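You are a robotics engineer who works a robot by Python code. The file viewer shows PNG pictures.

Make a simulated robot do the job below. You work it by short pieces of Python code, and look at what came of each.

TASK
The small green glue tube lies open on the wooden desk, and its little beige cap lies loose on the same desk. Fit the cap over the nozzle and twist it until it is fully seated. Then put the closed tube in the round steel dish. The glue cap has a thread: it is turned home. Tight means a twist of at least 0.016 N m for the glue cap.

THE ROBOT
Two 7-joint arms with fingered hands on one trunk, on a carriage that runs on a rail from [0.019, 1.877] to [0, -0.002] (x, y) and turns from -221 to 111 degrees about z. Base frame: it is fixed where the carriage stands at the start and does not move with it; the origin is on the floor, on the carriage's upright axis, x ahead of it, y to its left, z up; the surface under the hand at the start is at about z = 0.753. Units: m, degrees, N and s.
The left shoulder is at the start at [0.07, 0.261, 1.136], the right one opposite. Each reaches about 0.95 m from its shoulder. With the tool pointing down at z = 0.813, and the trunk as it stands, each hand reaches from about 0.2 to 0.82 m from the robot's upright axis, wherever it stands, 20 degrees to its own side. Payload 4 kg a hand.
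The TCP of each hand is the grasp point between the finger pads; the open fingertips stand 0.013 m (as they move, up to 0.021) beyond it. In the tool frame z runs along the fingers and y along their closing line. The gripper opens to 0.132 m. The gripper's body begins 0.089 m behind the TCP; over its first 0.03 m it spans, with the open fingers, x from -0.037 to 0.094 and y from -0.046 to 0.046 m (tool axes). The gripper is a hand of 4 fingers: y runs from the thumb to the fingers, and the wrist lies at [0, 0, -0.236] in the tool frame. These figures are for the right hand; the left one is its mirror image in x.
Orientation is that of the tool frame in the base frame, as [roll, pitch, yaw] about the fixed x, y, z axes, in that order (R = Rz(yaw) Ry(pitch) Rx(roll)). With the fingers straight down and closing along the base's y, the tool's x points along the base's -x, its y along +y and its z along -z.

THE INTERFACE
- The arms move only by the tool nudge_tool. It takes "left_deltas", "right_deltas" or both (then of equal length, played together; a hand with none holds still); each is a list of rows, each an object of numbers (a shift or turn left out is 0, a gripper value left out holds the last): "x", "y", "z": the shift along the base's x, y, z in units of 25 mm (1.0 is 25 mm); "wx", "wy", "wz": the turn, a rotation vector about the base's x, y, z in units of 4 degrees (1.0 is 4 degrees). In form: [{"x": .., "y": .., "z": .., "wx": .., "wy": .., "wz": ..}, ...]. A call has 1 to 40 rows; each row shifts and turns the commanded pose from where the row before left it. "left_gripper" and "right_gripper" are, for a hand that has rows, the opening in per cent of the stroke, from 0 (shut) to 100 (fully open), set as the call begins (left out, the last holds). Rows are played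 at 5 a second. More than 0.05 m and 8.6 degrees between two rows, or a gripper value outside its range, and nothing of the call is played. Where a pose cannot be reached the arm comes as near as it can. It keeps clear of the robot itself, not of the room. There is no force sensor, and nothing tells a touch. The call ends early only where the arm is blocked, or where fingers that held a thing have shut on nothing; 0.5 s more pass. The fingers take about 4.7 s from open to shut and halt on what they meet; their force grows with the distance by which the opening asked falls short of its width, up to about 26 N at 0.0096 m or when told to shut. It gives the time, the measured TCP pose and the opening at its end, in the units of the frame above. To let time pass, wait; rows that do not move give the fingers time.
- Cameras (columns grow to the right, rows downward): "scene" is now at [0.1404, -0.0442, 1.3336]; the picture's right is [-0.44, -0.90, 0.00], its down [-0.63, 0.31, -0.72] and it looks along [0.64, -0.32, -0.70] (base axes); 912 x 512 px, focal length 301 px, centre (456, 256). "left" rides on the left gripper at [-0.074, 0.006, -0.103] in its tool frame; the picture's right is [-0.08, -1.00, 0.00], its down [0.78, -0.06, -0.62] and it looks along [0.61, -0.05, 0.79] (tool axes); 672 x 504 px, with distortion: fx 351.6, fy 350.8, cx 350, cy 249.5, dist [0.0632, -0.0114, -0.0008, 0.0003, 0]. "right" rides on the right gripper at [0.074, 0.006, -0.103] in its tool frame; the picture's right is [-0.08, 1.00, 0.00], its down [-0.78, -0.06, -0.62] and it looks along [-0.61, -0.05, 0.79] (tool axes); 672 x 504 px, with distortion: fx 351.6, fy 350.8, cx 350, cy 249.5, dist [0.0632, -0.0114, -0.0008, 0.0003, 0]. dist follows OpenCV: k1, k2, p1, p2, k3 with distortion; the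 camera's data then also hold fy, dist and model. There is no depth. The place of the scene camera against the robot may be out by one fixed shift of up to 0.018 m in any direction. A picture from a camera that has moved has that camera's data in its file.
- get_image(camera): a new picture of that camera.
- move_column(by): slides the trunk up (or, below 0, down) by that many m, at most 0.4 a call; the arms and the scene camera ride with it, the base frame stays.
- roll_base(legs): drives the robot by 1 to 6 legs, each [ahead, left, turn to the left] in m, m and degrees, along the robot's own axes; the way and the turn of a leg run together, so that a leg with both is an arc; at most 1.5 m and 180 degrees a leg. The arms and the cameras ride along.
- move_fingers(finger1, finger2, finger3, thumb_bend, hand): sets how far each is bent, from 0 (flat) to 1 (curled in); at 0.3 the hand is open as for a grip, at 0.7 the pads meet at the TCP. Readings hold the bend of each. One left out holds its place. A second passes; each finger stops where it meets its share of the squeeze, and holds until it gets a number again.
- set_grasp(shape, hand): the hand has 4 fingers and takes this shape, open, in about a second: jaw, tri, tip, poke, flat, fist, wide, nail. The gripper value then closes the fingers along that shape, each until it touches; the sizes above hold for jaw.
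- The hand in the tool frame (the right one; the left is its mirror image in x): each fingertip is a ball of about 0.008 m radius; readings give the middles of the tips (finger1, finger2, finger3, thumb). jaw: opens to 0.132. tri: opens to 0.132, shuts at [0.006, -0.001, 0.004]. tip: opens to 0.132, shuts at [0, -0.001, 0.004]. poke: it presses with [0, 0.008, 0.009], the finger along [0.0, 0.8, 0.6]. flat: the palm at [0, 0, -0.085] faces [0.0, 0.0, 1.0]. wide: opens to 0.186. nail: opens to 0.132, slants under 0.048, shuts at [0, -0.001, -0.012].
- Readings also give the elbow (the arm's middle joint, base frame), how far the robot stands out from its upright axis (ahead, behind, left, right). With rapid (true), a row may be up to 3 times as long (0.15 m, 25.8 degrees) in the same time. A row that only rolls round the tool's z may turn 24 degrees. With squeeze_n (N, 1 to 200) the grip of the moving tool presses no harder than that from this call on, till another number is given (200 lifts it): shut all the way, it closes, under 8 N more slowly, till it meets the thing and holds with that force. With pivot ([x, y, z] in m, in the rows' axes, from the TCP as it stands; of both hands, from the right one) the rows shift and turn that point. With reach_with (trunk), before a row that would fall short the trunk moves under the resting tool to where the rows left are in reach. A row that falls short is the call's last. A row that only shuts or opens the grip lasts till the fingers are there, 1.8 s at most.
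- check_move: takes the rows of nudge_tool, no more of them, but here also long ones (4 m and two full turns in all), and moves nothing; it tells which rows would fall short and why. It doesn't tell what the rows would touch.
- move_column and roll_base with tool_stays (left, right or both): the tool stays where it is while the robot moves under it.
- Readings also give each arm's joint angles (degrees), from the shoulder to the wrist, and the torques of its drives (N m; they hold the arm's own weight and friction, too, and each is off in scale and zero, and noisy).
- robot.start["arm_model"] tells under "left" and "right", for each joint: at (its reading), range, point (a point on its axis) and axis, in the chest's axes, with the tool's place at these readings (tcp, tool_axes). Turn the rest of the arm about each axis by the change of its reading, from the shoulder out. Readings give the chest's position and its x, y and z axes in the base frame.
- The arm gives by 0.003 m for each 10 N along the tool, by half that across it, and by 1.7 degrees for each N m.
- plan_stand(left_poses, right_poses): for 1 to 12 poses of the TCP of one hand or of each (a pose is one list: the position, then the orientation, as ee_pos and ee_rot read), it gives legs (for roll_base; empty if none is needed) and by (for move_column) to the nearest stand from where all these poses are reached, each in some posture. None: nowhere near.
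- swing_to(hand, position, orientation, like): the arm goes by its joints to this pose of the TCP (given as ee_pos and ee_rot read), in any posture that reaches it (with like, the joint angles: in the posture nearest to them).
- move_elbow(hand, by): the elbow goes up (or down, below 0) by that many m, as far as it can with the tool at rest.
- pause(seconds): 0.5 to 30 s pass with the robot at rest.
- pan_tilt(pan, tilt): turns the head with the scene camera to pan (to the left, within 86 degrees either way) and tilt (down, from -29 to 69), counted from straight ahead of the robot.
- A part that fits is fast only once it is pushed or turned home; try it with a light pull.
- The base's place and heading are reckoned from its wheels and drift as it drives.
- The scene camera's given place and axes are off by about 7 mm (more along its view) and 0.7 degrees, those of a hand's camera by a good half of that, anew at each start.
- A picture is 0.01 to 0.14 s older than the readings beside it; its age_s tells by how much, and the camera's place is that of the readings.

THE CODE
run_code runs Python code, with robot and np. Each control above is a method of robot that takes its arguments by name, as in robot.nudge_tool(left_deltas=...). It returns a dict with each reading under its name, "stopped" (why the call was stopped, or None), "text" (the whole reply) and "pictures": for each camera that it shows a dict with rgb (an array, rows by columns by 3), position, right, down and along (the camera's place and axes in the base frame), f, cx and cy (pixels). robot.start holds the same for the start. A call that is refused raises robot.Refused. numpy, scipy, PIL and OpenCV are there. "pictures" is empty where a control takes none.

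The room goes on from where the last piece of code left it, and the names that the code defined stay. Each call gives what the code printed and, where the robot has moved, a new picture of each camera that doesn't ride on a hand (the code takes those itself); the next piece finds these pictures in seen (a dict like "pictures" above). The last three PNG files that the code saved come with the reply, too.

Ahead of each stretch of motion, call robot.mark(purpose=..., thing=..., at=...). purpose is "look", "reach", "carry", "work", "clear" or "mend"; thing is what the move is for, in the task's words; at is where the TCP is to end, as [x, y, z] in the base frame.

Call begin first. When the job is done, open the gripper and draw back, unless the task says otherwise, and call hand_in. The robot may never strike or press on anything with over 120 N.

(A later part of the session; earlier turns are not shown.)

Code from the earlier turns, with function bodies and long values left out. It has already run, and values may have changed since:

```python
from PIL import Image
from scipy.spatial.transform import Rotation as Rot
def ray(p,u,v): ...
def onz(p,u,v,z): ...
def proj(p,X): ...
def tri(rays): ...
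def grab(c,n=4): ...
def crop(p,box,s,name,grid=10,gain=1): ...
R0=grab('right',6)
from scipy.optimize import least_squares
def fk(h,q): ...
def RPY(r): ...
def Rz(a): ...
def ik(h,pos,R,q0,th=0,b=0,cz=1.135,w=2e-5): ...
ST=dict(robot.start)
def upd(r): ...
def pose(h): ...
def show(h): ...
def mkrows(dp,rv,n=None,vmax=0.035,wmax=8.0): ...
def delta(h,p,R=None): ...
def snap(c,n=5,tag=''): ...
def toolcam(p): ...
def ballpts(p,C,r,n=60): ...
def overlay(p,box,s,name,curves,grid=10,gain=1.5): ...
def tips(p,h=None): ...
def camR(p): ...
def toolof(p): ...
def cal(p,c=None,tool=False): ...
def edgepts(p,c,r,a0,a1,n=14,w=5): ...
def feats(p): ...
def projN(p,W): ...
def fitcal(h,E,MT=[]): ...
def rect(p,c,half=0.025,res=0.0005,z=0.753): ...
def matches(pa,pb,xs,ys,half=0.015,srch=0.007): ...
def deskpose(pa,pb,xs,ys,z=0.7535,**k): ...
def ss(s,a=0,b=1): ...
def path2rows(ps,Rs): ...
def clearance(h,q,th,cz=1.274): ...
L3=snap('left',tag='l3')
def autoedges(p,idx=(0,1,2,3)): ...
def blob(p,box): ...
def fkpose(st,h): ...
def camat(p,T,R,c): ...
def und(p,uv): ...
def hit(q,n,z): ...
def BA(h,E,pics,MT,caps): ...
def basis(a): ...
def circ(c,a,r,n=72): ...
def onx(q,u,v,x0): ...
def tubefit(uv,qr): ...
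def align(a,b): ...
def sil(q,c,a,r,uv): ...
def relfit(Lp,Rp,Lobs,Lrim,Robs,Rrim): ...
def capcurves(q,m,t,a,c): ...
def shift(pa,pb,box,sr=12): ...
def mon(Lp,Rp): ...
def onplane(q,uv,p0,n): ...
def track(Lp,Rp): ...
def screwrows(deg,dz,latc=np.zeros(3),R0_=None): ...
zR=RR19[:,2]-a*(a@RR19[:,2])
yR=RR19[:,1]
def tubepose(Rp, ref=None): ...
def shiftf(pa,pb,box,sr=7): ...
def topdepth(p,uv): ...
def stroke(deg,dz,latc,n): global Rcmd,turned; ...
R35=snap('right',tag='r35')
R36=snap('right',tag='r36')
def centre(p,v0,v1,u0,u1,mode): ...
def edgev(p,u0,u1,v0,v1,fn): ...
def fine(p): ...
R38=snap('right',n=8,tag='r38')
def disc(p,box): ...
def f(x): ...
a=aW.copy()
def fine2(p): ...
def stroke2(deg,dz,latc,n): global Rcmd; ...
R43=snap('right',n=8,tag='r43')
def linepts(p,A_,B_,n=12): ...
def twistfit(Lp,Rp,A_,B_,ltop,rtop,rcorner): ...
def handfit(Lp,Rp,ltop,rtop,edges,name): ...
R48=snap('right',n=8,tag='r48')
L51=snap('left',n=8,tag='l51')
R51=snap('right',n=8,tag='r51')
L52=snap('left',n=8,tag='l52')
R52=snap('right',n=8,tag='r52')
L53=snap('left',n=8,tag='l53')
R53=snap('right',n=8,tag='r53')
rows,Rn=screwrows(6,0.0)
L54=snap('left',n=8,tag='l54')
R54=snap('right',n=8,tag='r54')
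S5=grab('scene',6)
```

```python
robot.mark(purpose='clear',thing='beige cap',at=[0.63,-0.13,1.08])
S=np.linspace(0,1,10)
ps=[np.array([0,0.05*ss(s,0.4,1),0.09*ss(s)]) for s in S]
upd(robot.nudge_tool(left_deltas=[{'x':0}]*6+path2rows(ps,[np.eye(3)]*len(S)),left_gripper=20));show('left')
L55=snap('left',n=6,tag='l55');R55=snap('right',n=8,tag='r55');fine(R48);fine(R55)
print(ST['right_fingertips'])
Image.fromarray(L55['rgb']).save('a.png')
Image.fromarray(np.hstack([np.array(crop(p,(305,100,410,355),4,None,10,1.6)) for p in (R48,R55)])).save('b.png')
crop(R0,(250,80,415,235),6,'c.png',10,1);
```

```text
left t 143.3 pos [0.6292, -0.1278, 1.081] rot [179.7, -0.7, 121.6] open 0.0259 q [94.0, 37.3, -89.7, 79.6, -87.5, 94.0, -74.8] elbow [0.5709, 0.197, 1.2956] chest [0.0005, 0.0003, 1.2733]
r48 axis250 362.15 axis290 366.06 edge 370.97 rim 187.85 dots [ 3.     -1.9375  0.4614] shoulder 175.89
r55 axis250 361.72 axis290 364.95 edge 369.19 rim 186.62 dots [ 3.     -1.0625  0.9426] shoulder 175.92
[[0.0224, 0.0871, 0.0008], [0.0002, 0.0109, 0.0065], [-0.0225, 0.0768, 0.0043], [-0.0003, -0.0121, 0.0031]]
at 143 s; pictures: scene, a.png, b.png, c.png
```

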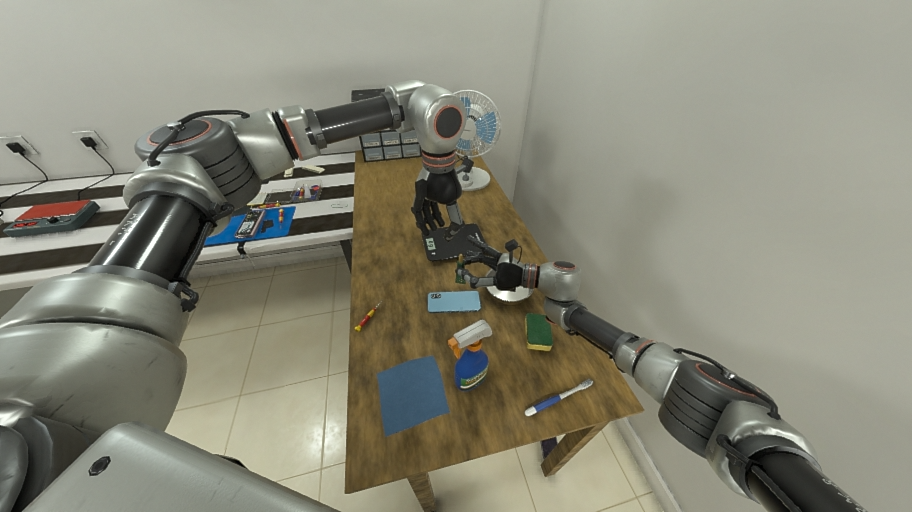

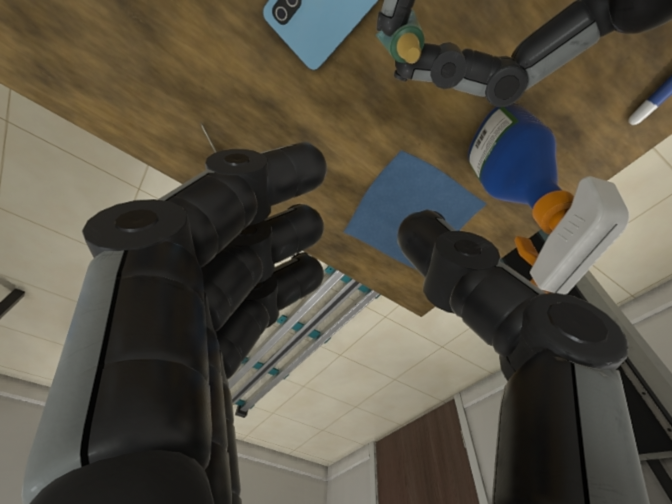

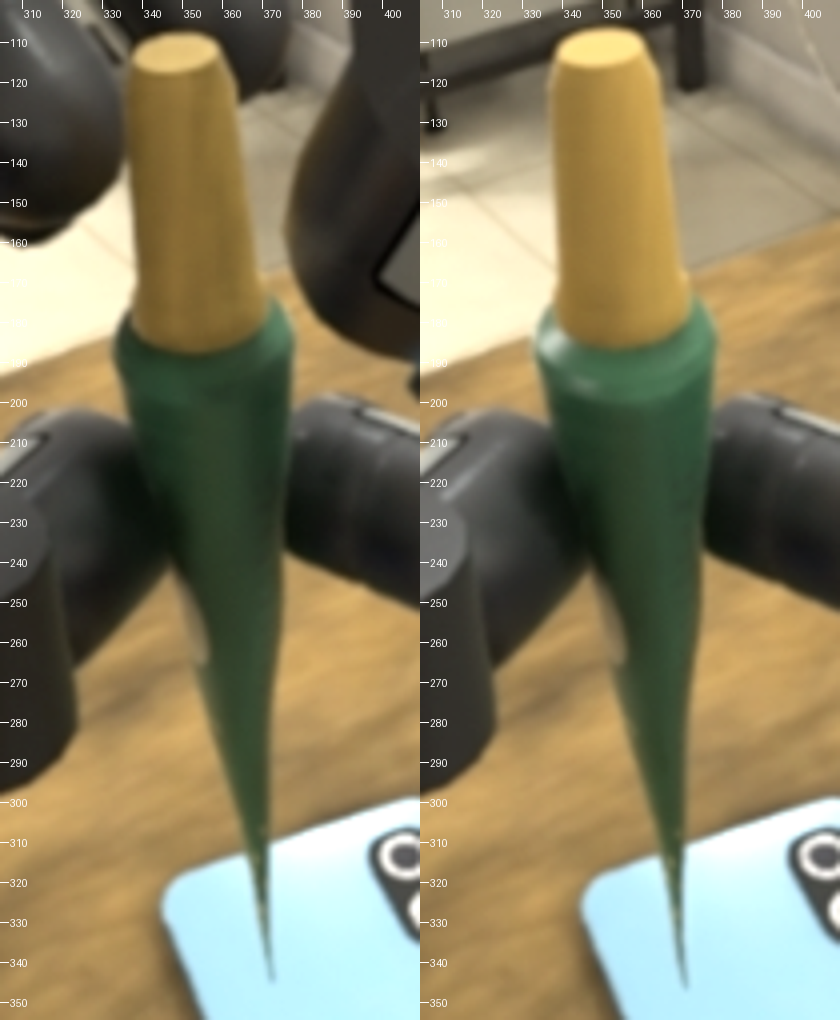

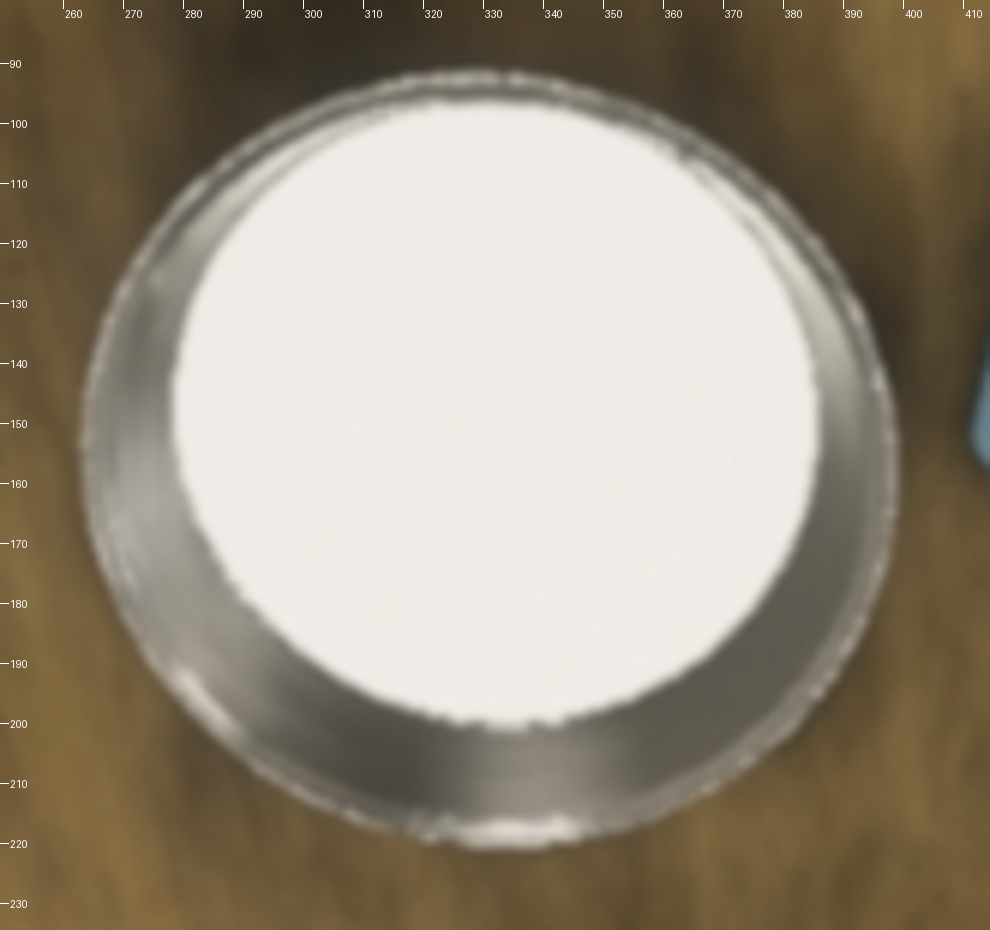

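```python
for p in (R36,R38,R43,R48,R55):
    d_=disc(p,(335,103,363,121));print(p['tag'],'top',d_,'dots',shiftf(R38,p,(358,302,371,311),7),'label',shiftf(R38,p,(345,254,358,272),6),'shL',shiftf(R38,p,(327,174,338,198),4),'shR',shiftf(R38,p,(370,170,383,196),4),'corner',shiftf(R38,p,(360,330,374,352),7))
Image.fromarray(np.hstack([np.array(crop(p,(328,162,384,208),8,None,10,2.0)) for p in (R35,R43,R55)])).save('a.png')
def cfit(q,uvs,z):
    W=np.array([onz(q,*uv,z) for uv in uvs]);s=least_squares(lambda c:np.linalg.norm(W[:,:2]-c[:2],axis=1)-c[2],np.r_[W[:,:2].mean(0),0.06]);return s.x
q0=cal(R0)
print('floor',cfit(q0,[(278,148),(290,180),(333,201),(373,183),(386,150),(372,115),(290,114)],0.755))
for z in (0.78,0.785,0.79): print('rim',z,cfit(q0,[(263,153),(283,199),(335,221),(383,199),(399.3,160),(380,112),(328,91),(283,109)],z))
print('phone lens R0',onz(q0,522.5,156,0.762),'L55',onz(cal(L55),287,7,0.762),'L3',onz(cal(L3),387,308,0.762))
qn=np.array(ST['right_joint angles'])
for th in (-10,-3):
  for yaw,tilt,roll in [(60,0,0),(60,-5,0),(45,0,0),(75,0,0),(75,0,25),(75,0,-25)]:
    Rr=Rz(yaw)@RPY([0,-tilt,0])@RPY([180+roll,0,0]);q,e,el=ik('right',[0.69,-0.345,0.775],Rr,qn,th,0,1.274);print(th,yaw,tilt,roll,q.round(0),round(e,4),el,round(clearance('right',q,th)[0],3))
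```

```text
r36 top [348.2785 111.3485] dots [0.6875 0.1875 0.9843] label [0.     0.1875 0.9973] shL [-1.375  -0.0625  0.6393] shR [-0.625  -0.8125  0.9577] corner [1.0625 1.5    0.9886]
r38 top [349.714  112.9351] dots [0. 0. 1.] label [0. 0. 1.] shL [0. 0. 1.] shR [0. 0. 1.] corner [0. 0. 1.]
r43 top [349.4017 112.9134] dots [ 2.25   -0.625   0.9879] label [1.6875 0.25   0.9884] shL [0.5    0.     0.9443] shR [0.4375 0.125  0.9029] corner [2.5625 0.5625 0.9864]
r48 top [348.6588 113.034 ] dots [ 4.375  -1.      0.9671] label [3.1875 0.3125 0.9775] shL [ 0.5    -0.125   0.9847] shR [ 0.5    -0.125   0.6826] corner [ 5.     -0.5625  0.9667]
r55 top [349.9002 111.7628] dots [ 3.0625 -0.5625  0.9675] label [2.5625 0.125  0.9659] shL [ 0.     -0.5     0.5947] shR [ 1.125  -0.1875  0.8493] corner [3.3125 0.75   0.9876]
floor [ 0.6895 -0.3468  0.0653]
rim 0.78 [ 0.6912 -0.3464  0.0786]
rim 0.785 [ 0.6889 -0.346   0.0776]
rim 0.79 [ 0.6867 -0.3456  0.0765]
phone lens R0 [ 0.7091 -0.1204  0.762 ] L55 [ 0.7071 -0.121   0.762 ] L3 [ 0.7087 -0.1184  0.762 ]
-10 60 0 0 [  67.    8. -147.    2.  -16.   63.  172.] 0.07 [ 0.3435 -0.358   1.1018] 0.168
-10 60 -5 0 [  67.    7. -147.    2.  -20.   64.  172.] 0.081 [ 0.3465 -0.3541  1.1056] 0.167
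-10 45 0 0 [  64.   10. -147.    2.   -5.   60.  172.] 0.1076 [ 0.3313 -0.3715  1.0877] 0.175
-10 75 0 0 [  68.    5. -147.    2.  -26.   65.  172.] 0.0316 [ 0.3525 -0.3413  1.1114] 0.158
-10 75 0 25 [  69.    5. -147.    2.  -26.   77.  172.] 0.0806 [ 0.3553 -0.3437  1.1181] 0.165
-10 75 0 -25 [  81.   20. -147.   49.  -25.   17.  172.] 0.054 [ 0.3457 -0.4402  1.1912] 0.166
-3 60 0 0 [  66.   15. -147.    2.  -14.   67.  172.] 0.0693 [ 0.3734 -0.359   1.1   ] 0.161
-3 60 -5 0 [  66.   14. -147.    2.  -18.   68.  172.] 0.0795 [ 0.3767 -0.3546  1.1037] 0.159
-3 45 0 0 [  63.   17. -147.    2.   -4.   65.  172.] 0.1075 [ 0.3608 -0.3739  1.0867] 0.168
-3 75 0 0 [  68.   12. -147.    2.  -24.   69.  172.] 0.0306 [ 0.3828 -0.3414  1.1089] 0.151
-3 75 0 25 [  68.   12. -147.    2.  -25.   81.  172.] 0.0624 [ 0.3852 -0.3433  1.1146] 0.157
-3 75 0 -25 [  83.   32. -147.   59.  -26.   10.  172.] 0.058 [ 0.3658 -0.4633  1.2077] 0.168
at 143 s; pictures: a.png
```

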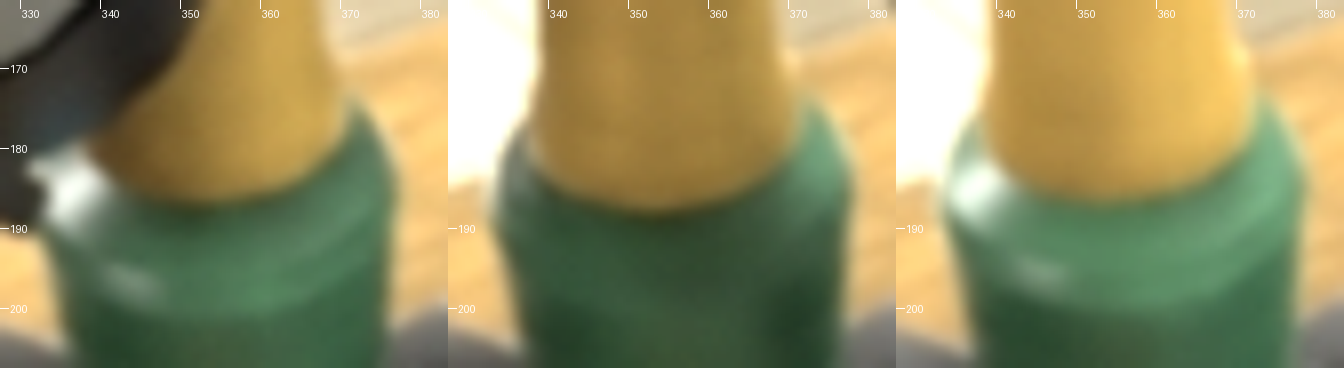

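```python
R55=snap('right',n=24,tag='r55')
import matplotlib
matplotlib.use('Agg');import matplotlib.pyplot as plt
fig,ax=plt.subplots(2,3,figsize=(16,10))
for p in (R35,R36,R38,R43,R48,R55):
    im=p['rgb'].astype(float);v=np.arange(178,208);pr=im[178:208,352:358].mean(1)
    ax[0,0].plot(v,pr[:,0],label=p['tag']);ax[0,1].plot(v,pr[:,1]);ax[0,2].plot(v,pr[:,0]/pr[:,1])
    v=np.arange(102,124);ax[1,0].plot(v,im[102:124,347:353,0].mean(1))
    vs=np.arange(160,200);ul=[];ur=[]
    for v_ in vs:
        row=im[v_,326:346,2] if v_<183 else im[v_,326:346,0];d=-np.diff(row);d=np.clip(d-0.3*d.max(),0,None);ul.append((d*(np.arange(326,345)+.5)).sum()/d.sum())
        row=im[v_,366:386,0]-im[v_,366:386,1];d=np.diff(row);d=np.clip(d-0.3*d.max(),0,None);ur.append((d*(np.arange(366,385)+.5)).sum()/d.sum())
    if p is not R35: ax[1,1].plot(vs,ul,label=p['tag'])
    ax[1,2].plot(vs[12:],ur[12:])
for x_ in ax.ravel():x_.grid()
ax[0,0].legend();ax[1,1].legend();fig.tight_layout();fig.savefig('a.png',dpi=85)
Image.fromarray(np.vstack([np.hstack([np.array(crop(p,(328,162,384,208),10,None,5,g)) for p,g in row]) for row in (((R38,1.6),(R43,1.4)),((R48,1.6),(R55,1.2)))])).save('b.png')
```

```text
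Traceback (most recent call last):
  File "code87", line 3, in <module>
    import matplotlib
ModuleNotFoundError: No module named 'matplotlib'
at 143 s; pictures: none, as the robot has not moved
```

```python
def cross(v,y,lv):
    k=np.nonzero((y[:-1]-lv)*(y[1:]-lv)<=0)[0]
    return round(float(v[k[0]]+(lv-y[k[0]])/(y[k[0]+1]-y[k[0]])),2) if len(k) else None
for p in (R35,R36,R38,R43,R48,R55):
    im=p['rgb'].astype(float);pr=im[182:205,352:358].mean(1)
    print(p['tag']);print(' R',pr[:,0].round().astype(int));print(' G',pr[:,1].round().astype(int))
    print(' top',im[104:120,347:353,2].mean(1).round().astype(int))
    vs=np.arange(164,190);ul=[];ur=[]
    for v_ in vs:
        row=im[v_,326:346,2] if v_<182 else im[v_,326:346,0];d=-np.diff(row);d=np.clip(d-0.3*d.max(),0,None);ul.append((d*(np.arange(326,345)+.5)).sum()/d.sum())
        row=im[v_,366:386,0]-im[v_,366:386,1];d=np.diff(row);d=np.clip(d-0.3*d.max(),0,None);ur.append((d*(np.arange(366,385)+.5)).sum()/d.sum())
    print(' ul',np.round(ul,1));print(' ur',np.round(ur[9:],1))
Image.fromarray(np.vstack([np.hstack([np.array(crop(p,(328,162,384,208),10,None,5,g)) for p,g in row]) for row in (((R38,1.6),(R43,1.4)),((R48,1.6),(R55,1.2)))])).save('b.png')
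```

```text
r35
 R [77 74 72 69 59 42 31 29 29 31 33 35 36 38 38 38 38 39 38 36 33 32 32]
 G [61 60 58 56 52 42 39 41 43 47 50 53 55 58 58 58 58 58 57 53 49 46 45]
 top [53 50 48 48 47 44 42 42 42 42 42 40 35 31 32 32]
 ul [335.4 334.3 333.4 332.4 330.4 328.8 327.4 326.5 341.9 340.7 340.4 340.1 339.9 339.3 339.3 338.8 338.5 338.7 339.2 339.9 340.3 340.3 339.8 339.1 337.8 333.3]
 ur [373.3 373.5 374.  374.3 374.9 375.2 375.8 376.2 376.5 376.8 376.9 376.9 377.  377.2 377.1 377.  376.8]
r36
 R [67 65 62 56 43 30 23 21 21 22 23 23 24 25 27 28 29 30 30 30 29 30 30]
 G [53 51 50 46 39 31 30 31 31 33 34 35 36 37 40 41 42 43 42 42 41 41 41]
 top [36 30 36 58 71 72 70 71 71 70 69 59 42 32 30 30]
 ul [337.6 337.6 337.6 337.8 337.8 337.8 337.6 337.4 337.1 336.7 336.5 336.5 336.2 335.8 335.2 334.7 334.4 335.  333.4 335.2 336.7 337.6 338.5 337.1 335.4 333.3]
 ur [372.9 373.4 373.6 374.1 374.6 375.1 375.7 376.2 376.4 376.7 376.8 376.9 377.  376.9 376.7 376.7 376.3]
r38
 R [75 73 71 69 65 56 38 24 21 21 22 23 24 24 26 29 31 31 31 30 30 30 30]
 G [59 57 56 54 53 48 36 28 28 30 32 34 36 37 39 43 45 46 45 44 42 41 40]
 top [37 33 25 25 51 74 79 76 76 75 76 76 75 65 43 32]
 ul [338.7 338.7 338.7 338.7 338.8 338.7 338.6 338.3 337.8 337.4 337.2 337.1 336.7 335.9 335.1 334.6 334.1 333.7 333.3 332.8 332.5 332.5 332.5 332.3 332.3 332.4]
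 ur [373.  373.9 374.2 374.6 375.1 375.7 376.2 376.6 376.8 377.  377.4 377.4 377.4 377.6 377.6 377.2 377.2]
r43
 R [76 75 72 70 67 58 40 26 23 24 24 25 25 26 25 26 27 28 29 30 30 30 29]
 G [60 59 57 56 54 50 38 31 32 34 36 37 38 38 38 38 39 41 42 42 42 42 41]
 top [12 10  7 19 51 76 80 77 76 76 76 78 77 64 44 36]
 ul [338.8 338.9 338.8 338.8 338.8 338.8 338.8 338.6 338.3 337.9 337.6 337.6 337.2 336.4 335.5 335.2 334.8 334.4 333.8 333.9 333.9 333.9 333.7 333.6 333.6 333.3]
 ur [373.8 374.7 375.1 375.5 376.  376.5 377.  377.2 377.6 377.8 378.  378.  377.9 378.1 378.1 377.9 377.9]
r48
 R [77 75 72 70 66 58 41 29 26 26 27 28 28 28 28 27 28 28 29 29 29 29 29]
 G [60 59 57 56 54 51 40 34 36 38 40 41 42 42 41 40 40 41 41 41 41 41 41]
 top [25 22 16 21 50 77 82 78 78 77 78 80 79 66 45 37]
 ul [338.5 338.5 338.5 338.6 338.7 338.8 338.7 338.5 338.2 337.8 337.5 337.4 337.1 336.2 335.4 335.  334.6 334.2 333.8 333.5 333.3 333.2 333.1 333.  332.9 332.9]
 ur [374.5 374.4 375.1 375.6 375.9 376.4 376.9 377.3 377.5 377.8 377.9 378.1 378.1 378.2 378.2 378.1 378.1]
r55
 R [94 91 88 82 71 56 45 42 42 43 44 44 44 44 43 42 42 42 39 34 32 31 31]
 G [74 72 70 68 65 61 61 62 64 66 68 68 69 68 66 64 64 62 58 52 47 46 44]
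 top [35 28 33 63 89 94 91 90 90 90 91 87 68 48 43 43]
 ul [339.1 339.2 339.3 339.1 339.2 339.2 339.1 338.8 338.5 338.1 337.9 337.7 337.2 336.6 336.2 336.  335.9 336.7 334.5 336.7 337.6 337.7 339.6 338.1 336.  333.9]
 ur [374.9 375.4 375.7 375.9 376.5 376.9 377.4 377.8 378.1 378.3 378.5 378.6 378.6 378.6 378.5 378.4 378.2]
at 143 s; pictures: b.png
```

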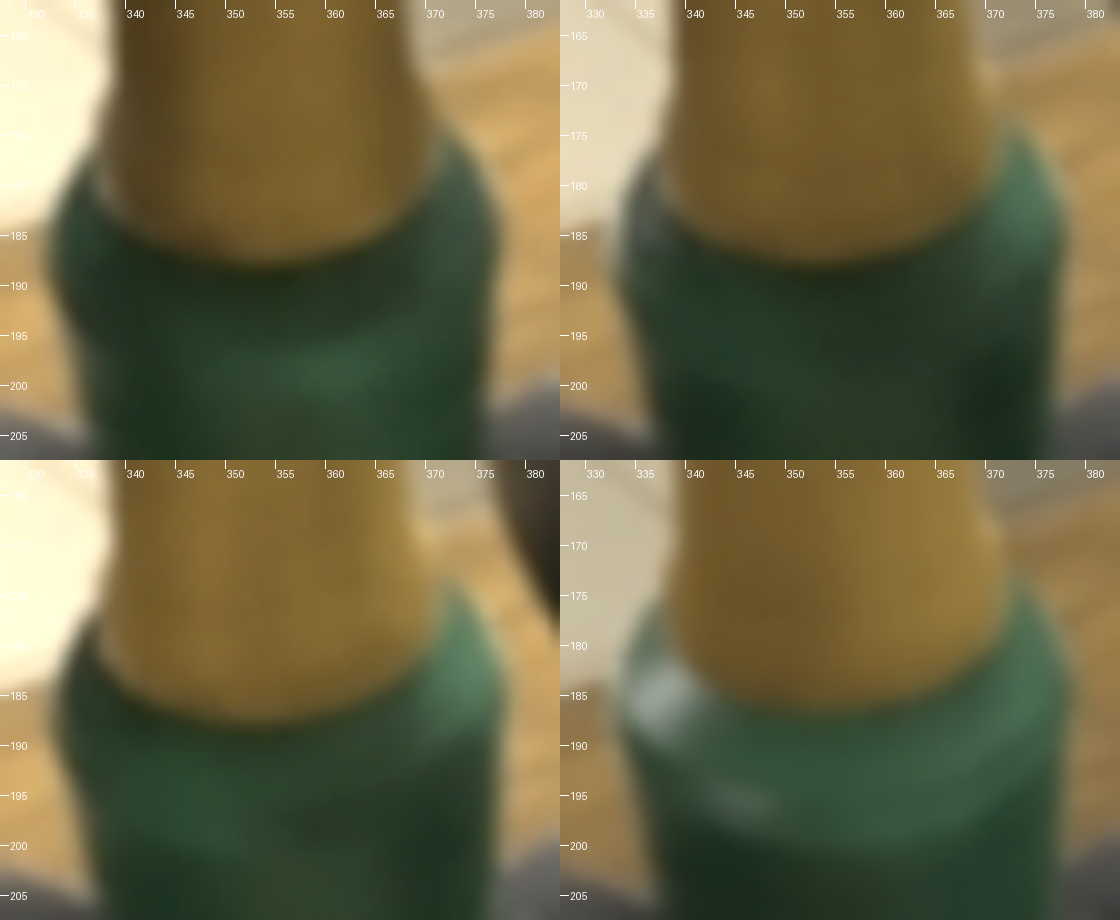

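```python
TRn,RRn=toolof(R55)
def dishpath(T0,R0_,yaw,tilt,z,n=22):
    Rr=Rz(yaw)@RPY([0,-tilt,0])@RPY([180,0,0]);Pd=np.array([0.689,-0.347,z])+0.010*Rz(yaw)[:,0]
    rv=Rot.from_matrix(Rr@R0_.T).as_rotvec();S=np.linspace(0,1,n)
    return [T0+(Pd-T0)*np.array([ss(s,0,0.9),ss(s,0,0.9),ss(s,0.3,1)]) for s in S],[Rot.from_rotvec(rv*ss(s,0,0.95)).as_matrix()@R0_ for s in S]
for th in (-12,-3,8):
    q0_=qn.copy()
    for t_ in np.linspace(-31,th,4): q0_,e,el=ik('right',TRn,RRn,q0_,t_,0,1.274)
    for yaw in (20,60,90,115):
        ps,Rs=dishpath(TRn,RRn,yaw,0,0.777,12);q=q0_.copy();em=0;cm=1
        for p_,R_ in zip(ps,Rs):
            q,e,el=ik('right',p_,R_,q,th,0,1.274);em=max(em,e);cm=min(cm,clearance('right',q,th)[0])
        print(th,yaw,q.round(0),round(em,4),round(cm,3),el)
```

```text
-12 20 [ 70.  -1. -99.  21.  90. -65.  82.] 0.0261 0.07 [ 0.3612 -0.3073  1.1396]
-12 60 [  67.    5. -147.    2.  -16.   62.  172.] 0.0729 0.07 [ 0.3358 -0.3544  1.103 ]
-12 90 [  70.    0. -147.    4.  -33.   64.  170.] 0.0136 0.07 [ 0.3513 -0.3268  1.1223]
-12 115 [  70.    1. -147.    4.  -33.   64.  145.] 0.011 0.07 [ 0.351  -0.3274  1.1221]
-3 20 [  79.   18. -123.   48.  108.  -57.   94.] 0.0001 0.07 [ 0.4034 -0.373   1.1874]
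-3 60 [  66.   14. -147.    2.  -14.   67.  172.] 0.0709 0.07 [ 0.3747 -0.3561  1.1008]
-3 90 [  76.   14. -147.   20.  -33.   61.  172.] 0.0116 0.07 [ 0.3993 -0.358   1.1585]
-3 115 [  74.   21. -116.   28.  -69.   62.  158.] 0.0 0.07 [ 0.3903 -0.3873  1.1595]
8 20 [  88.   35. -137.   69.  110.  -45.  104.] 0.0006 0.07 [ 0.4453 -0.4011  1.2387]
8 60 [  77.   38. -147.   40.  -12.   48.  172.] 0.0805 0.07 [ 0.4223 -0.4247  1.1813]
8 90 [  83.   35. -147.   43.  -34.   50.  172.] 0.0244 0.07 [ 0.4399 -0.4027  1.2078]
8 115 [  71.   43. -103.   49.  -83.   61.  169.] 0.0 0.07 [ 0.4105 -0.4391  1.1707]
at 143 s; pictures: none, as the robot has not moved
```

```python
robot.mark(purpose='carry',thing='closed glue tube',at=[0.684,-0.338,0.777])
upd(robot.roll_base(legs=[[0,0,35]],tool_stays='right'));show('right');print(ST['robot x, y, heading'])
upd(robot.pan_tilt(pan=-26,tilt=44))
R56=snap('right',tag='r56');TRn,RRn=toolof(R56)
for yaw in (120,135,20):
    ps,Rs=dishpath(TRn,RRn,yaw,-6,0.777);print(yaw,robot.check_move(right_deltas=path2rows(ps,Rs))['text'])
Image.fromarray(R56['rgb']).save('a.png')
```

```text
right t 148.8 pos [0.6307, -0.1825, 0.9502] rot [179.0, -84.2, 61.7] open 0.0063 q [24.6, 52.4, -55.2, 89.4, -8.2, 29.0, 145.9] elbow [0.2204, -0.5272, 1.0585] chest [-0.0001, 0.0011, 1.2739]
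[-0.0016, 0.0001, 4.0]
120 every row is in reach
right fingertips at the last pose, as now bent (base frame): [[0.748, -0.275, 0.776], [0.692, -0.334, 0.773], [0.762, -0.32, 0.776], [0.672, -0.345, 0.775]]
135 every row is in reach
right fingertips at the last pose, as now bent (base frame): [[0.727, -0.262, 0.776], [0.689, -0.333, 0.773], [0.752, -0.302, 0.776], [0.672, -0.349, 0.775]]
20 every row is in reach
right fingertips at the last pose, as now bent (base frame): [[0.749, -0.418, 0.776], [0.701, -0.353, 0.773], [0.702, -0.424, 0.776], [0.693, -0.331, 0.775]]
at 150 s; pictures: scene, a.png
```

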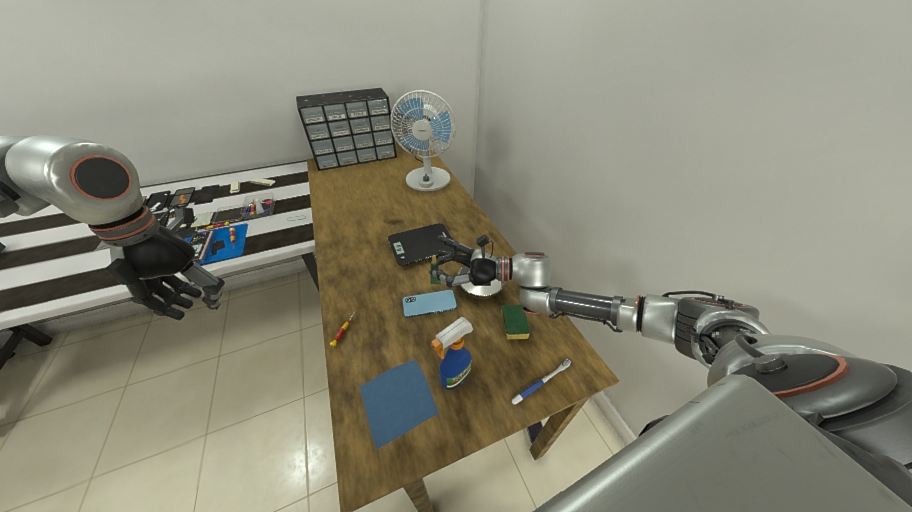

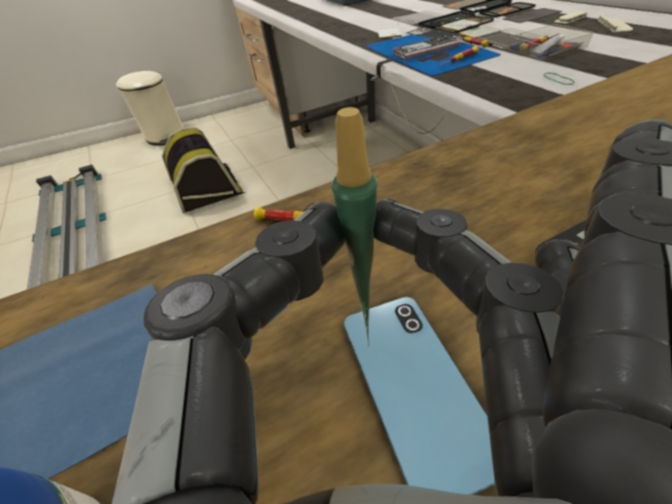

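```python
ps_=snap('scene',4,'predish');pr_=snap('right',4,'predish');pl_=snap('left',4,'predish')
Image.fromarray(ps_['rgb']).resize((1824,1024),Image.BICUBIC).save('s.png');Image.fromarray(pr_['rgb']).resize((1344,1008),Image.BICUBIC).save('r.png');Image.fromarray(pl_['rgb']).resize((1344,1008),Image.BICUBIC).save('l.png')
show('right');show('left')
print({k:v for k,v in ST.items() if k.startswith('right')})
```

```text
right t 150.3 pos [0.6308, -0.1823, 0.9503] rot [178.9, -84.1, 61.9] open 0.0059 q [24.7, 52.4, -55.2, 89.4, -8.2, 28.9, 145.9] elbow [0.2204, -0.5272, 1.0585] chest [-0.0002, 0.0012, 1.2739]
left t 150.3 pos [0.5897, 0.2535, 1.0805] rot [179.8, -0.6, 156.6] open 0.0259 q [94.0, 37.2, -89.7, 79.5, -87.5, 93.9, -74.8] elbow [0.3552, 0.4842, 1.297] chest [-0.0002, 0.0012, 1.2739]
{'right_ee_pos': [0.6308, -0.1823, 0.9503], 'right_ee_rot': [178.9, -84.1, 61.9], 'right_opening': 0.0059, 'right_shape': 'tip', 'right_bend': [0.16, 0.69, 0.27, 0.68], 'right_fingertips': [[0.0224, 0.0871, 0.0008], [-0.0001, 0.0098, 0.0045], [-0.0225, 0.0768, 0.0043], [0.0002, -0.0138, 0.0022]], 'right_joint angles': [24.7, 52.4, -55.2, 89.4, -8.2, 28.9, 145.9], 'right_joint torques': [13.53, 7.08, 8.88, 3.52, 0.31, 0.37, -0.21], 'right_elbow': [0.2204, -0.5272, 1.0585], "right joints allow a turn about the tool's z of": [20.0, -330.0]}
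at 150 s; pictures: s.png, r.png, l.png
```

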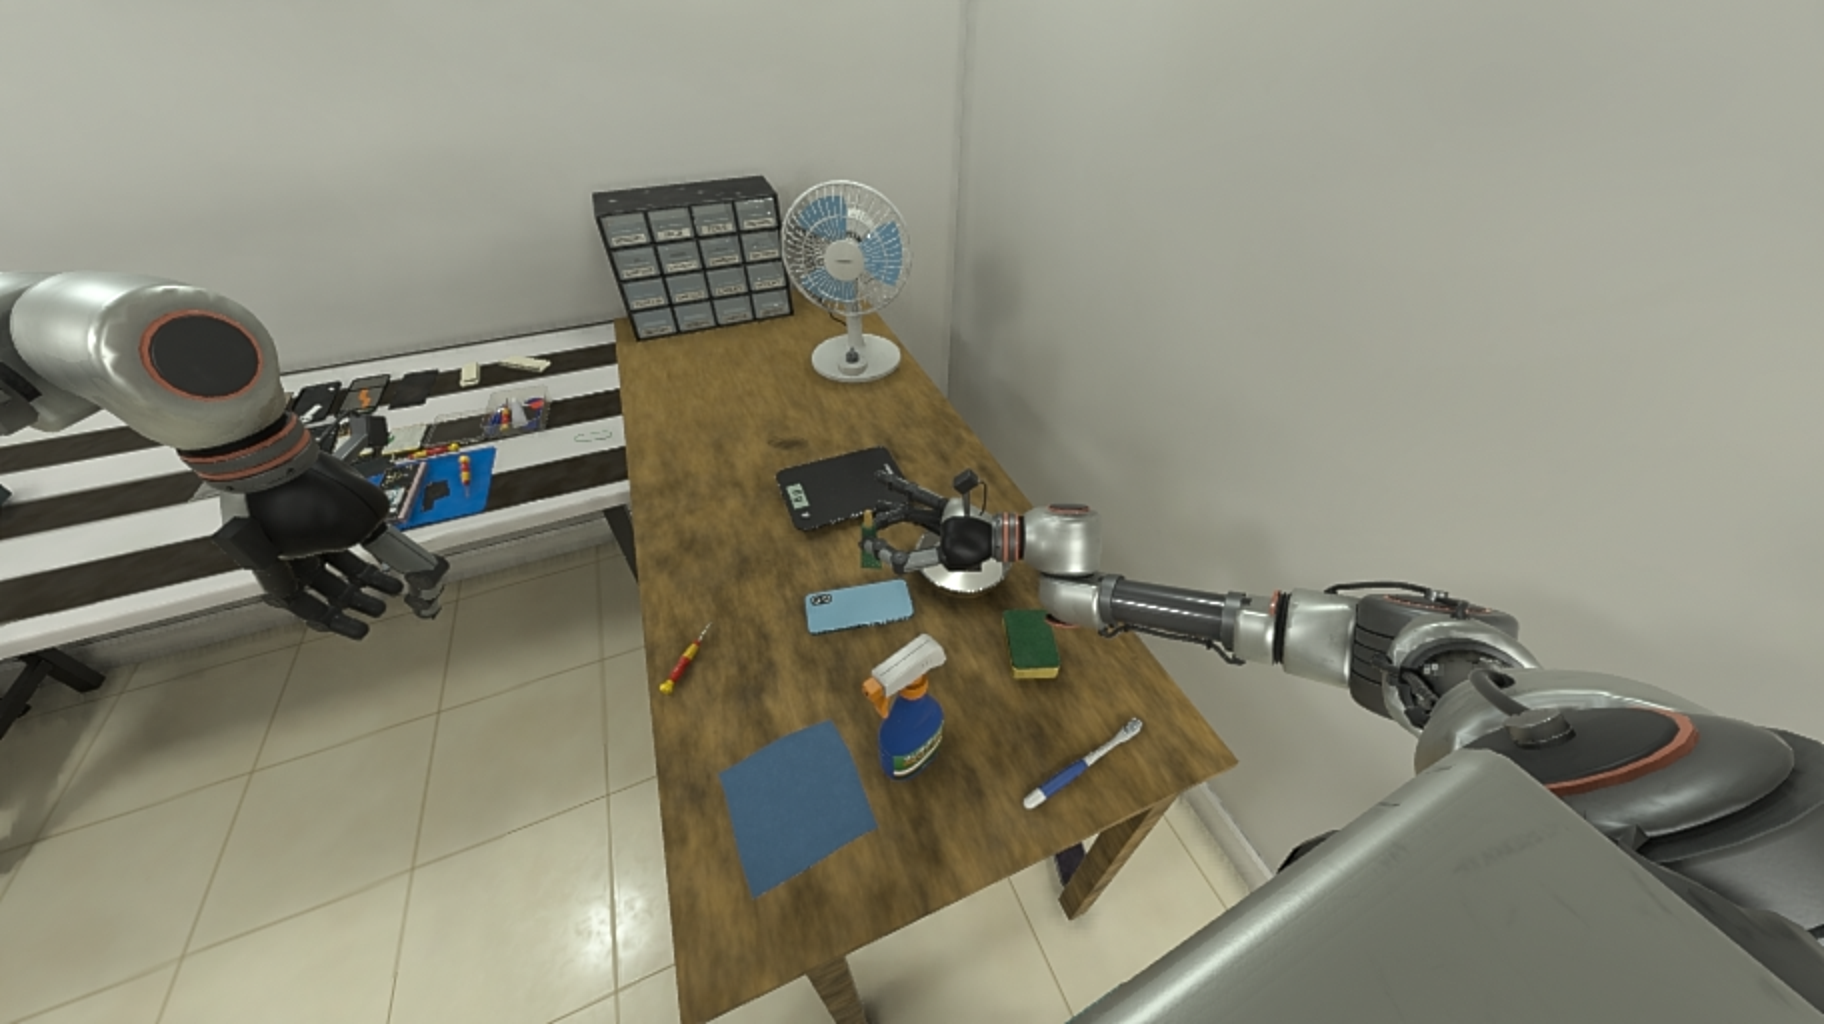

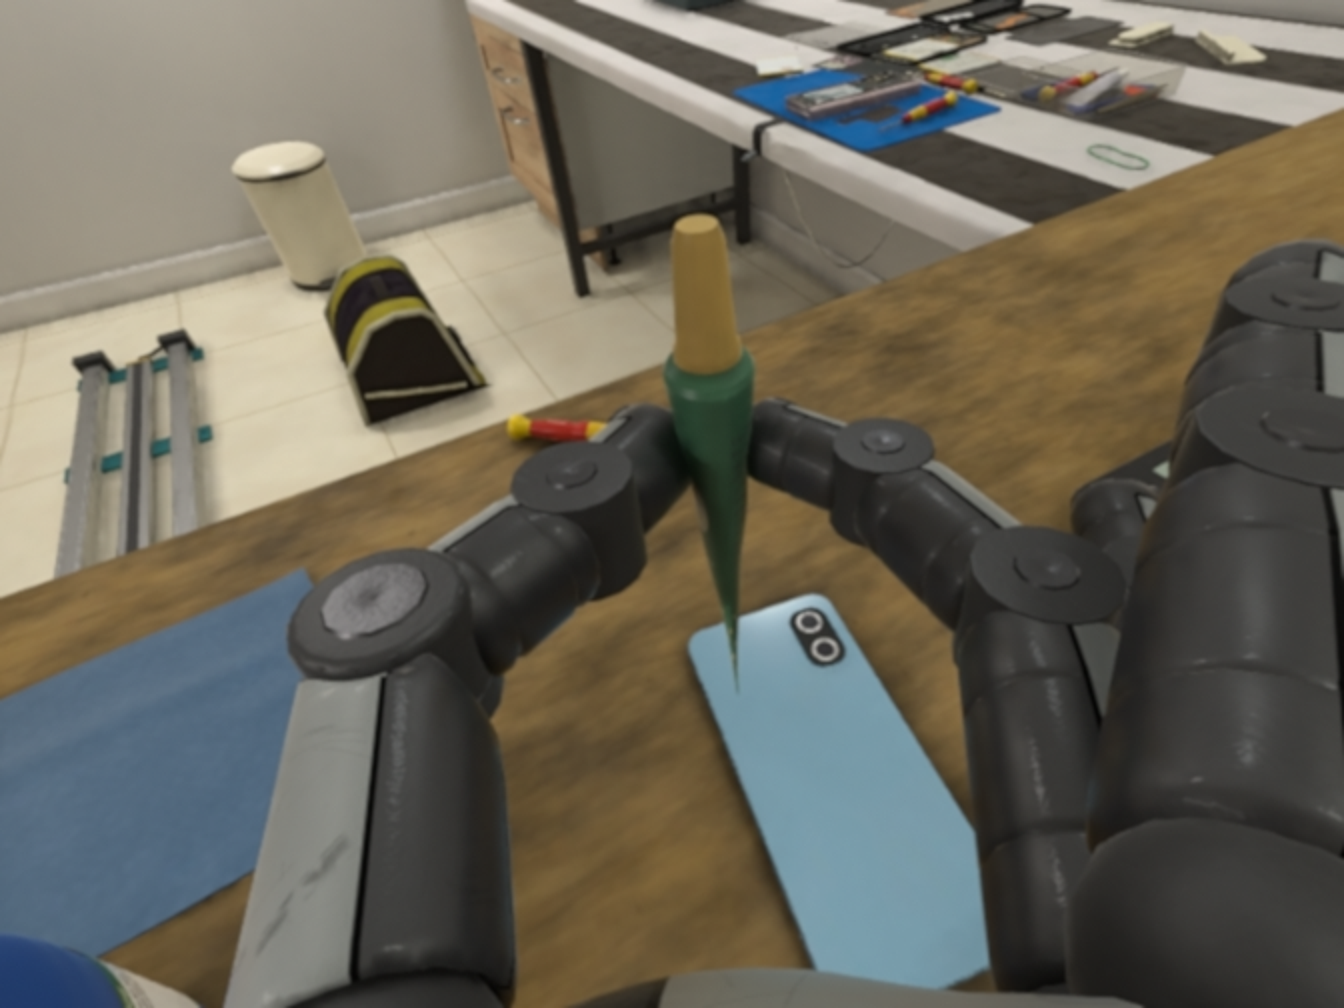

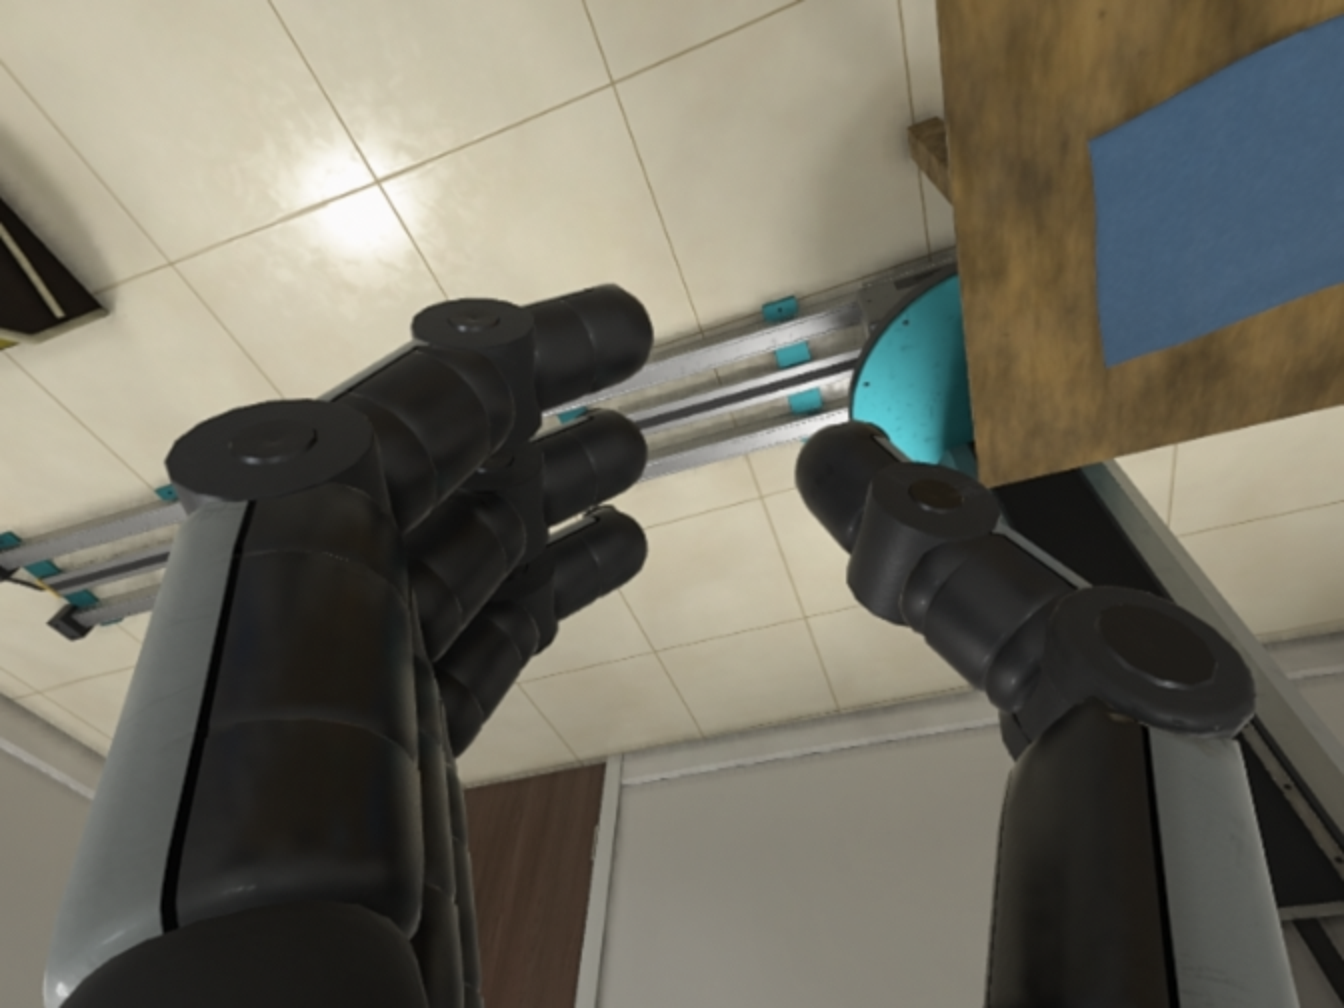

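```python
robot.mark(purpose='carry',thing='closed glue tube',at=[0.684,-0.338,0.774])
T0,R0_=pose('right')
ps,Rs=dishpath(T0,R0_,120,-6,0.818)
rows=path2rows(ps,Rs)
c=robot.check_move(right_deltas=rows);print(c['text'][:400])
if 'short' not in c['text'] or 'none' in c['text'].lower() or 'all' in c['text'].lower():
    upd(robot.nudge_tool(right_deltas=rows));show('right')
    R57=snap('right',4,'overdish');Image.fromarray(R57['rgb']).resize((1344,1008),Image.BICUBIC).save('r.png')
    print(ST['right_bend'],ST['right_fingertips'])
```

```text
every row is in reach
right fingertips at the last pose, as now bent (base frame): [[0.749, -0.275, 0.815], [0.694, -0.334, 0.813], [0.763, -0.32, 0.816], [0.674, -0.345, 0.815]]
right t 154.9 pos [0.6872, -0.3369, 0.8174] rot [-179.8, 6.1, 120.0] open 0.0058 q [79.3, 36.9, -111.4, 52.2, -86.0, 61.9, 171.0] elbow [0.4042, -0.4379, 1.2052] chest [0.0, 0.0014, 1.2739]
[0.16, 0.69, 0.27, 0.68] [[0.0224, 0.0871, 0.0008], [-0.0001, 0.0098, 0.0045], [-0.0225, 0.0768, 0.0043], [0.0002, -0.0138, 0.0022]]
at 155 s; pictures: scene, r.png
```

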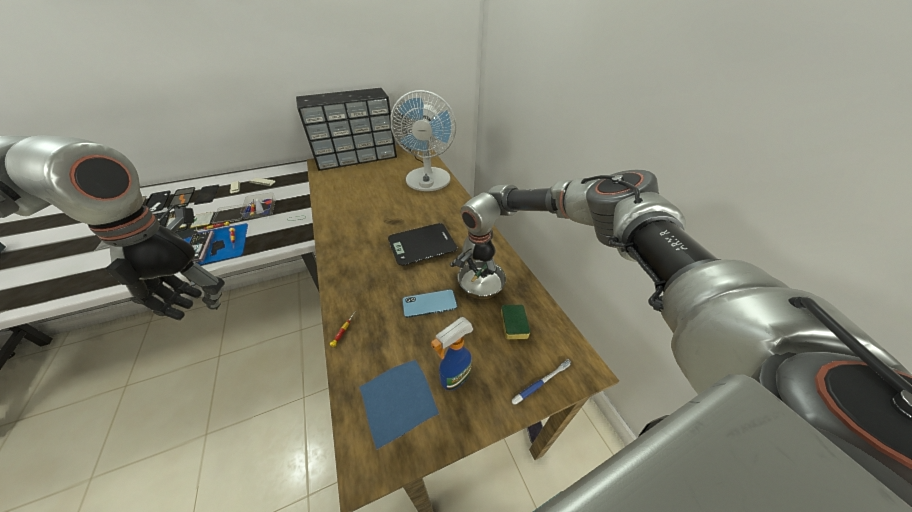

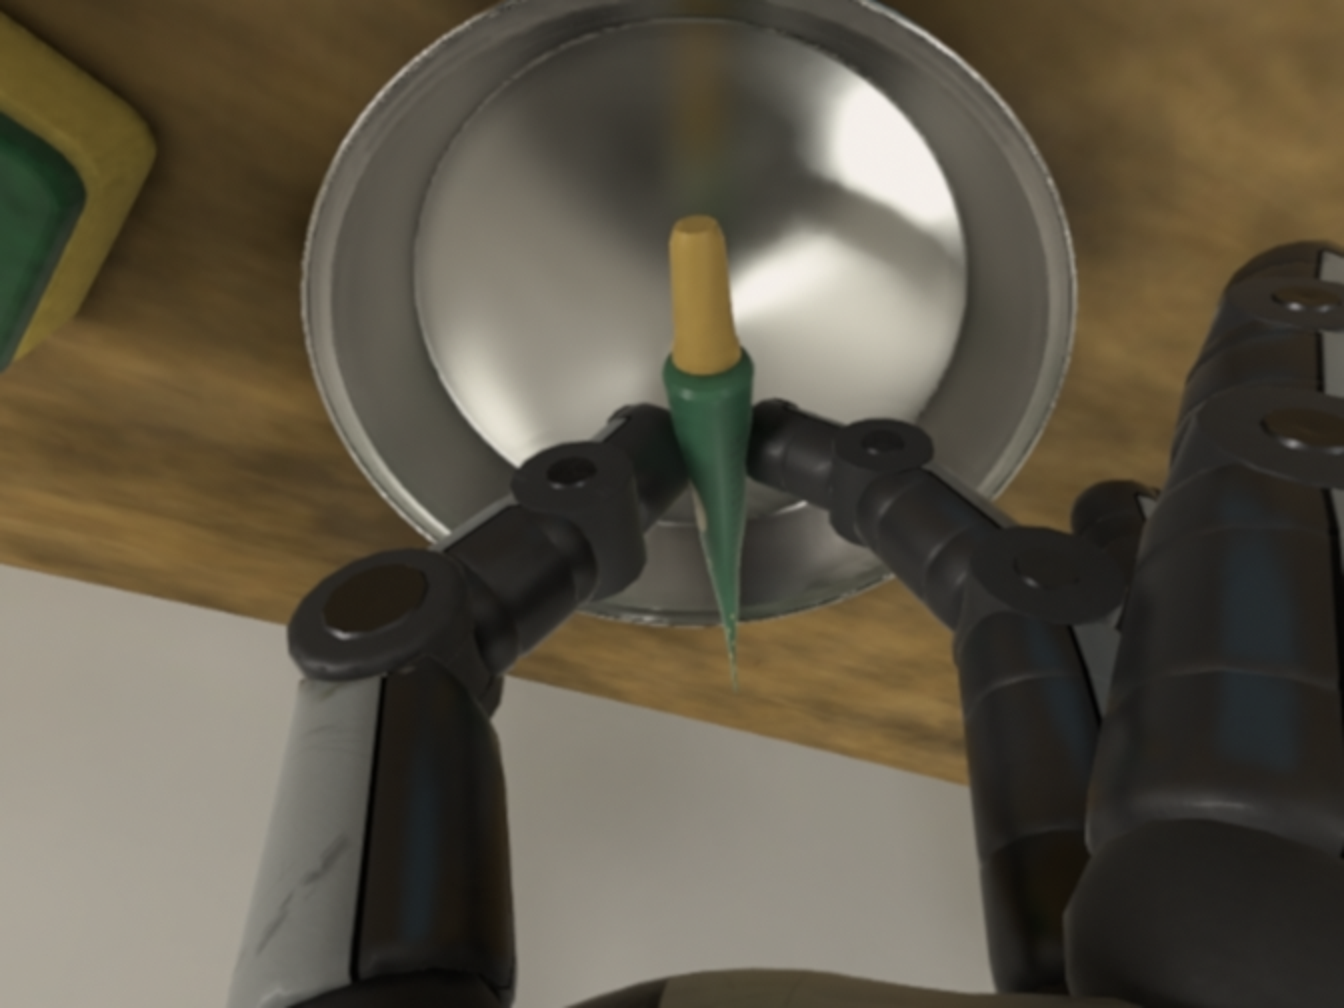

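```python
q=cal(R57)
fl=np.array([(416,270),(440,175),(520,70),(690,18),(850,68),(940,165),(968,270),(940,385),(800,506),(680,525),(500,455),(435,360)])/2-0.25
rim=np.array([(303,290),(330,190),(400,80),(500,2),(880,2),(990,95),(1060,205),(1076,300),(1050,420),(990,505),(850,595),(700,625),(580,610),(440,550),(340,430)])/2-0.25
for z in (0.752,0.755,0.758,0.762): print('floor',z,cfit(q,fl,z))
for z in (0.78,0.785,0.79): print('rim',z,cfit(q,rim,z))
T,R=toolof(R57);print(T)
for nm,P in dict(cap=[0.042,-0.002,-0.0016],tailc=[-0.062,-0.002,0.0098],taillow=[-0.0604,-0.002,0.024],tailhi=[-0.0636,-0.002,-0.0044],mid=[-0.010,-0.002,0.004]).items():
    W=T+R@np.array(P);print(nm,W,proj(q,W)*2)
```

```text
floor 0.752 [ 0.69   -0.353   0.0703]
floor 0.755 [ 0.6892 -0.3513  0.069 ]
floor 0.758 [ 0.6884 -0.3497  0.0677]
floor 0.762 [ 0.6873 -0.3474  0.066 ]
rim 0.78 [ 0.691  -0.3557  0.0854]
rim 0.785 [ 0.6894 -0.3523  0.0823]
rim 0.79 [ 0.6877 -0.3488  0.0791]
[ 0.6864 -0.3363  0.8189]
cap [ 0.6637 -0.301   0.8161] [683.5194 227.4602]
tailc [ 0.716  -0.3916  0.8157] [723.4316 642.6622]
taillow [ 0.7159 -0.3916  0.8014] [721.3922 596.4015]
tailhi [ 0.716  -0.3917  0.83  ] [725.748  694.9178]
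mid [ 0.6898 -0.3463  0.816 ] [708.7781 491.1795]
at 155 s; pictures: none, as the robot has not moved
```

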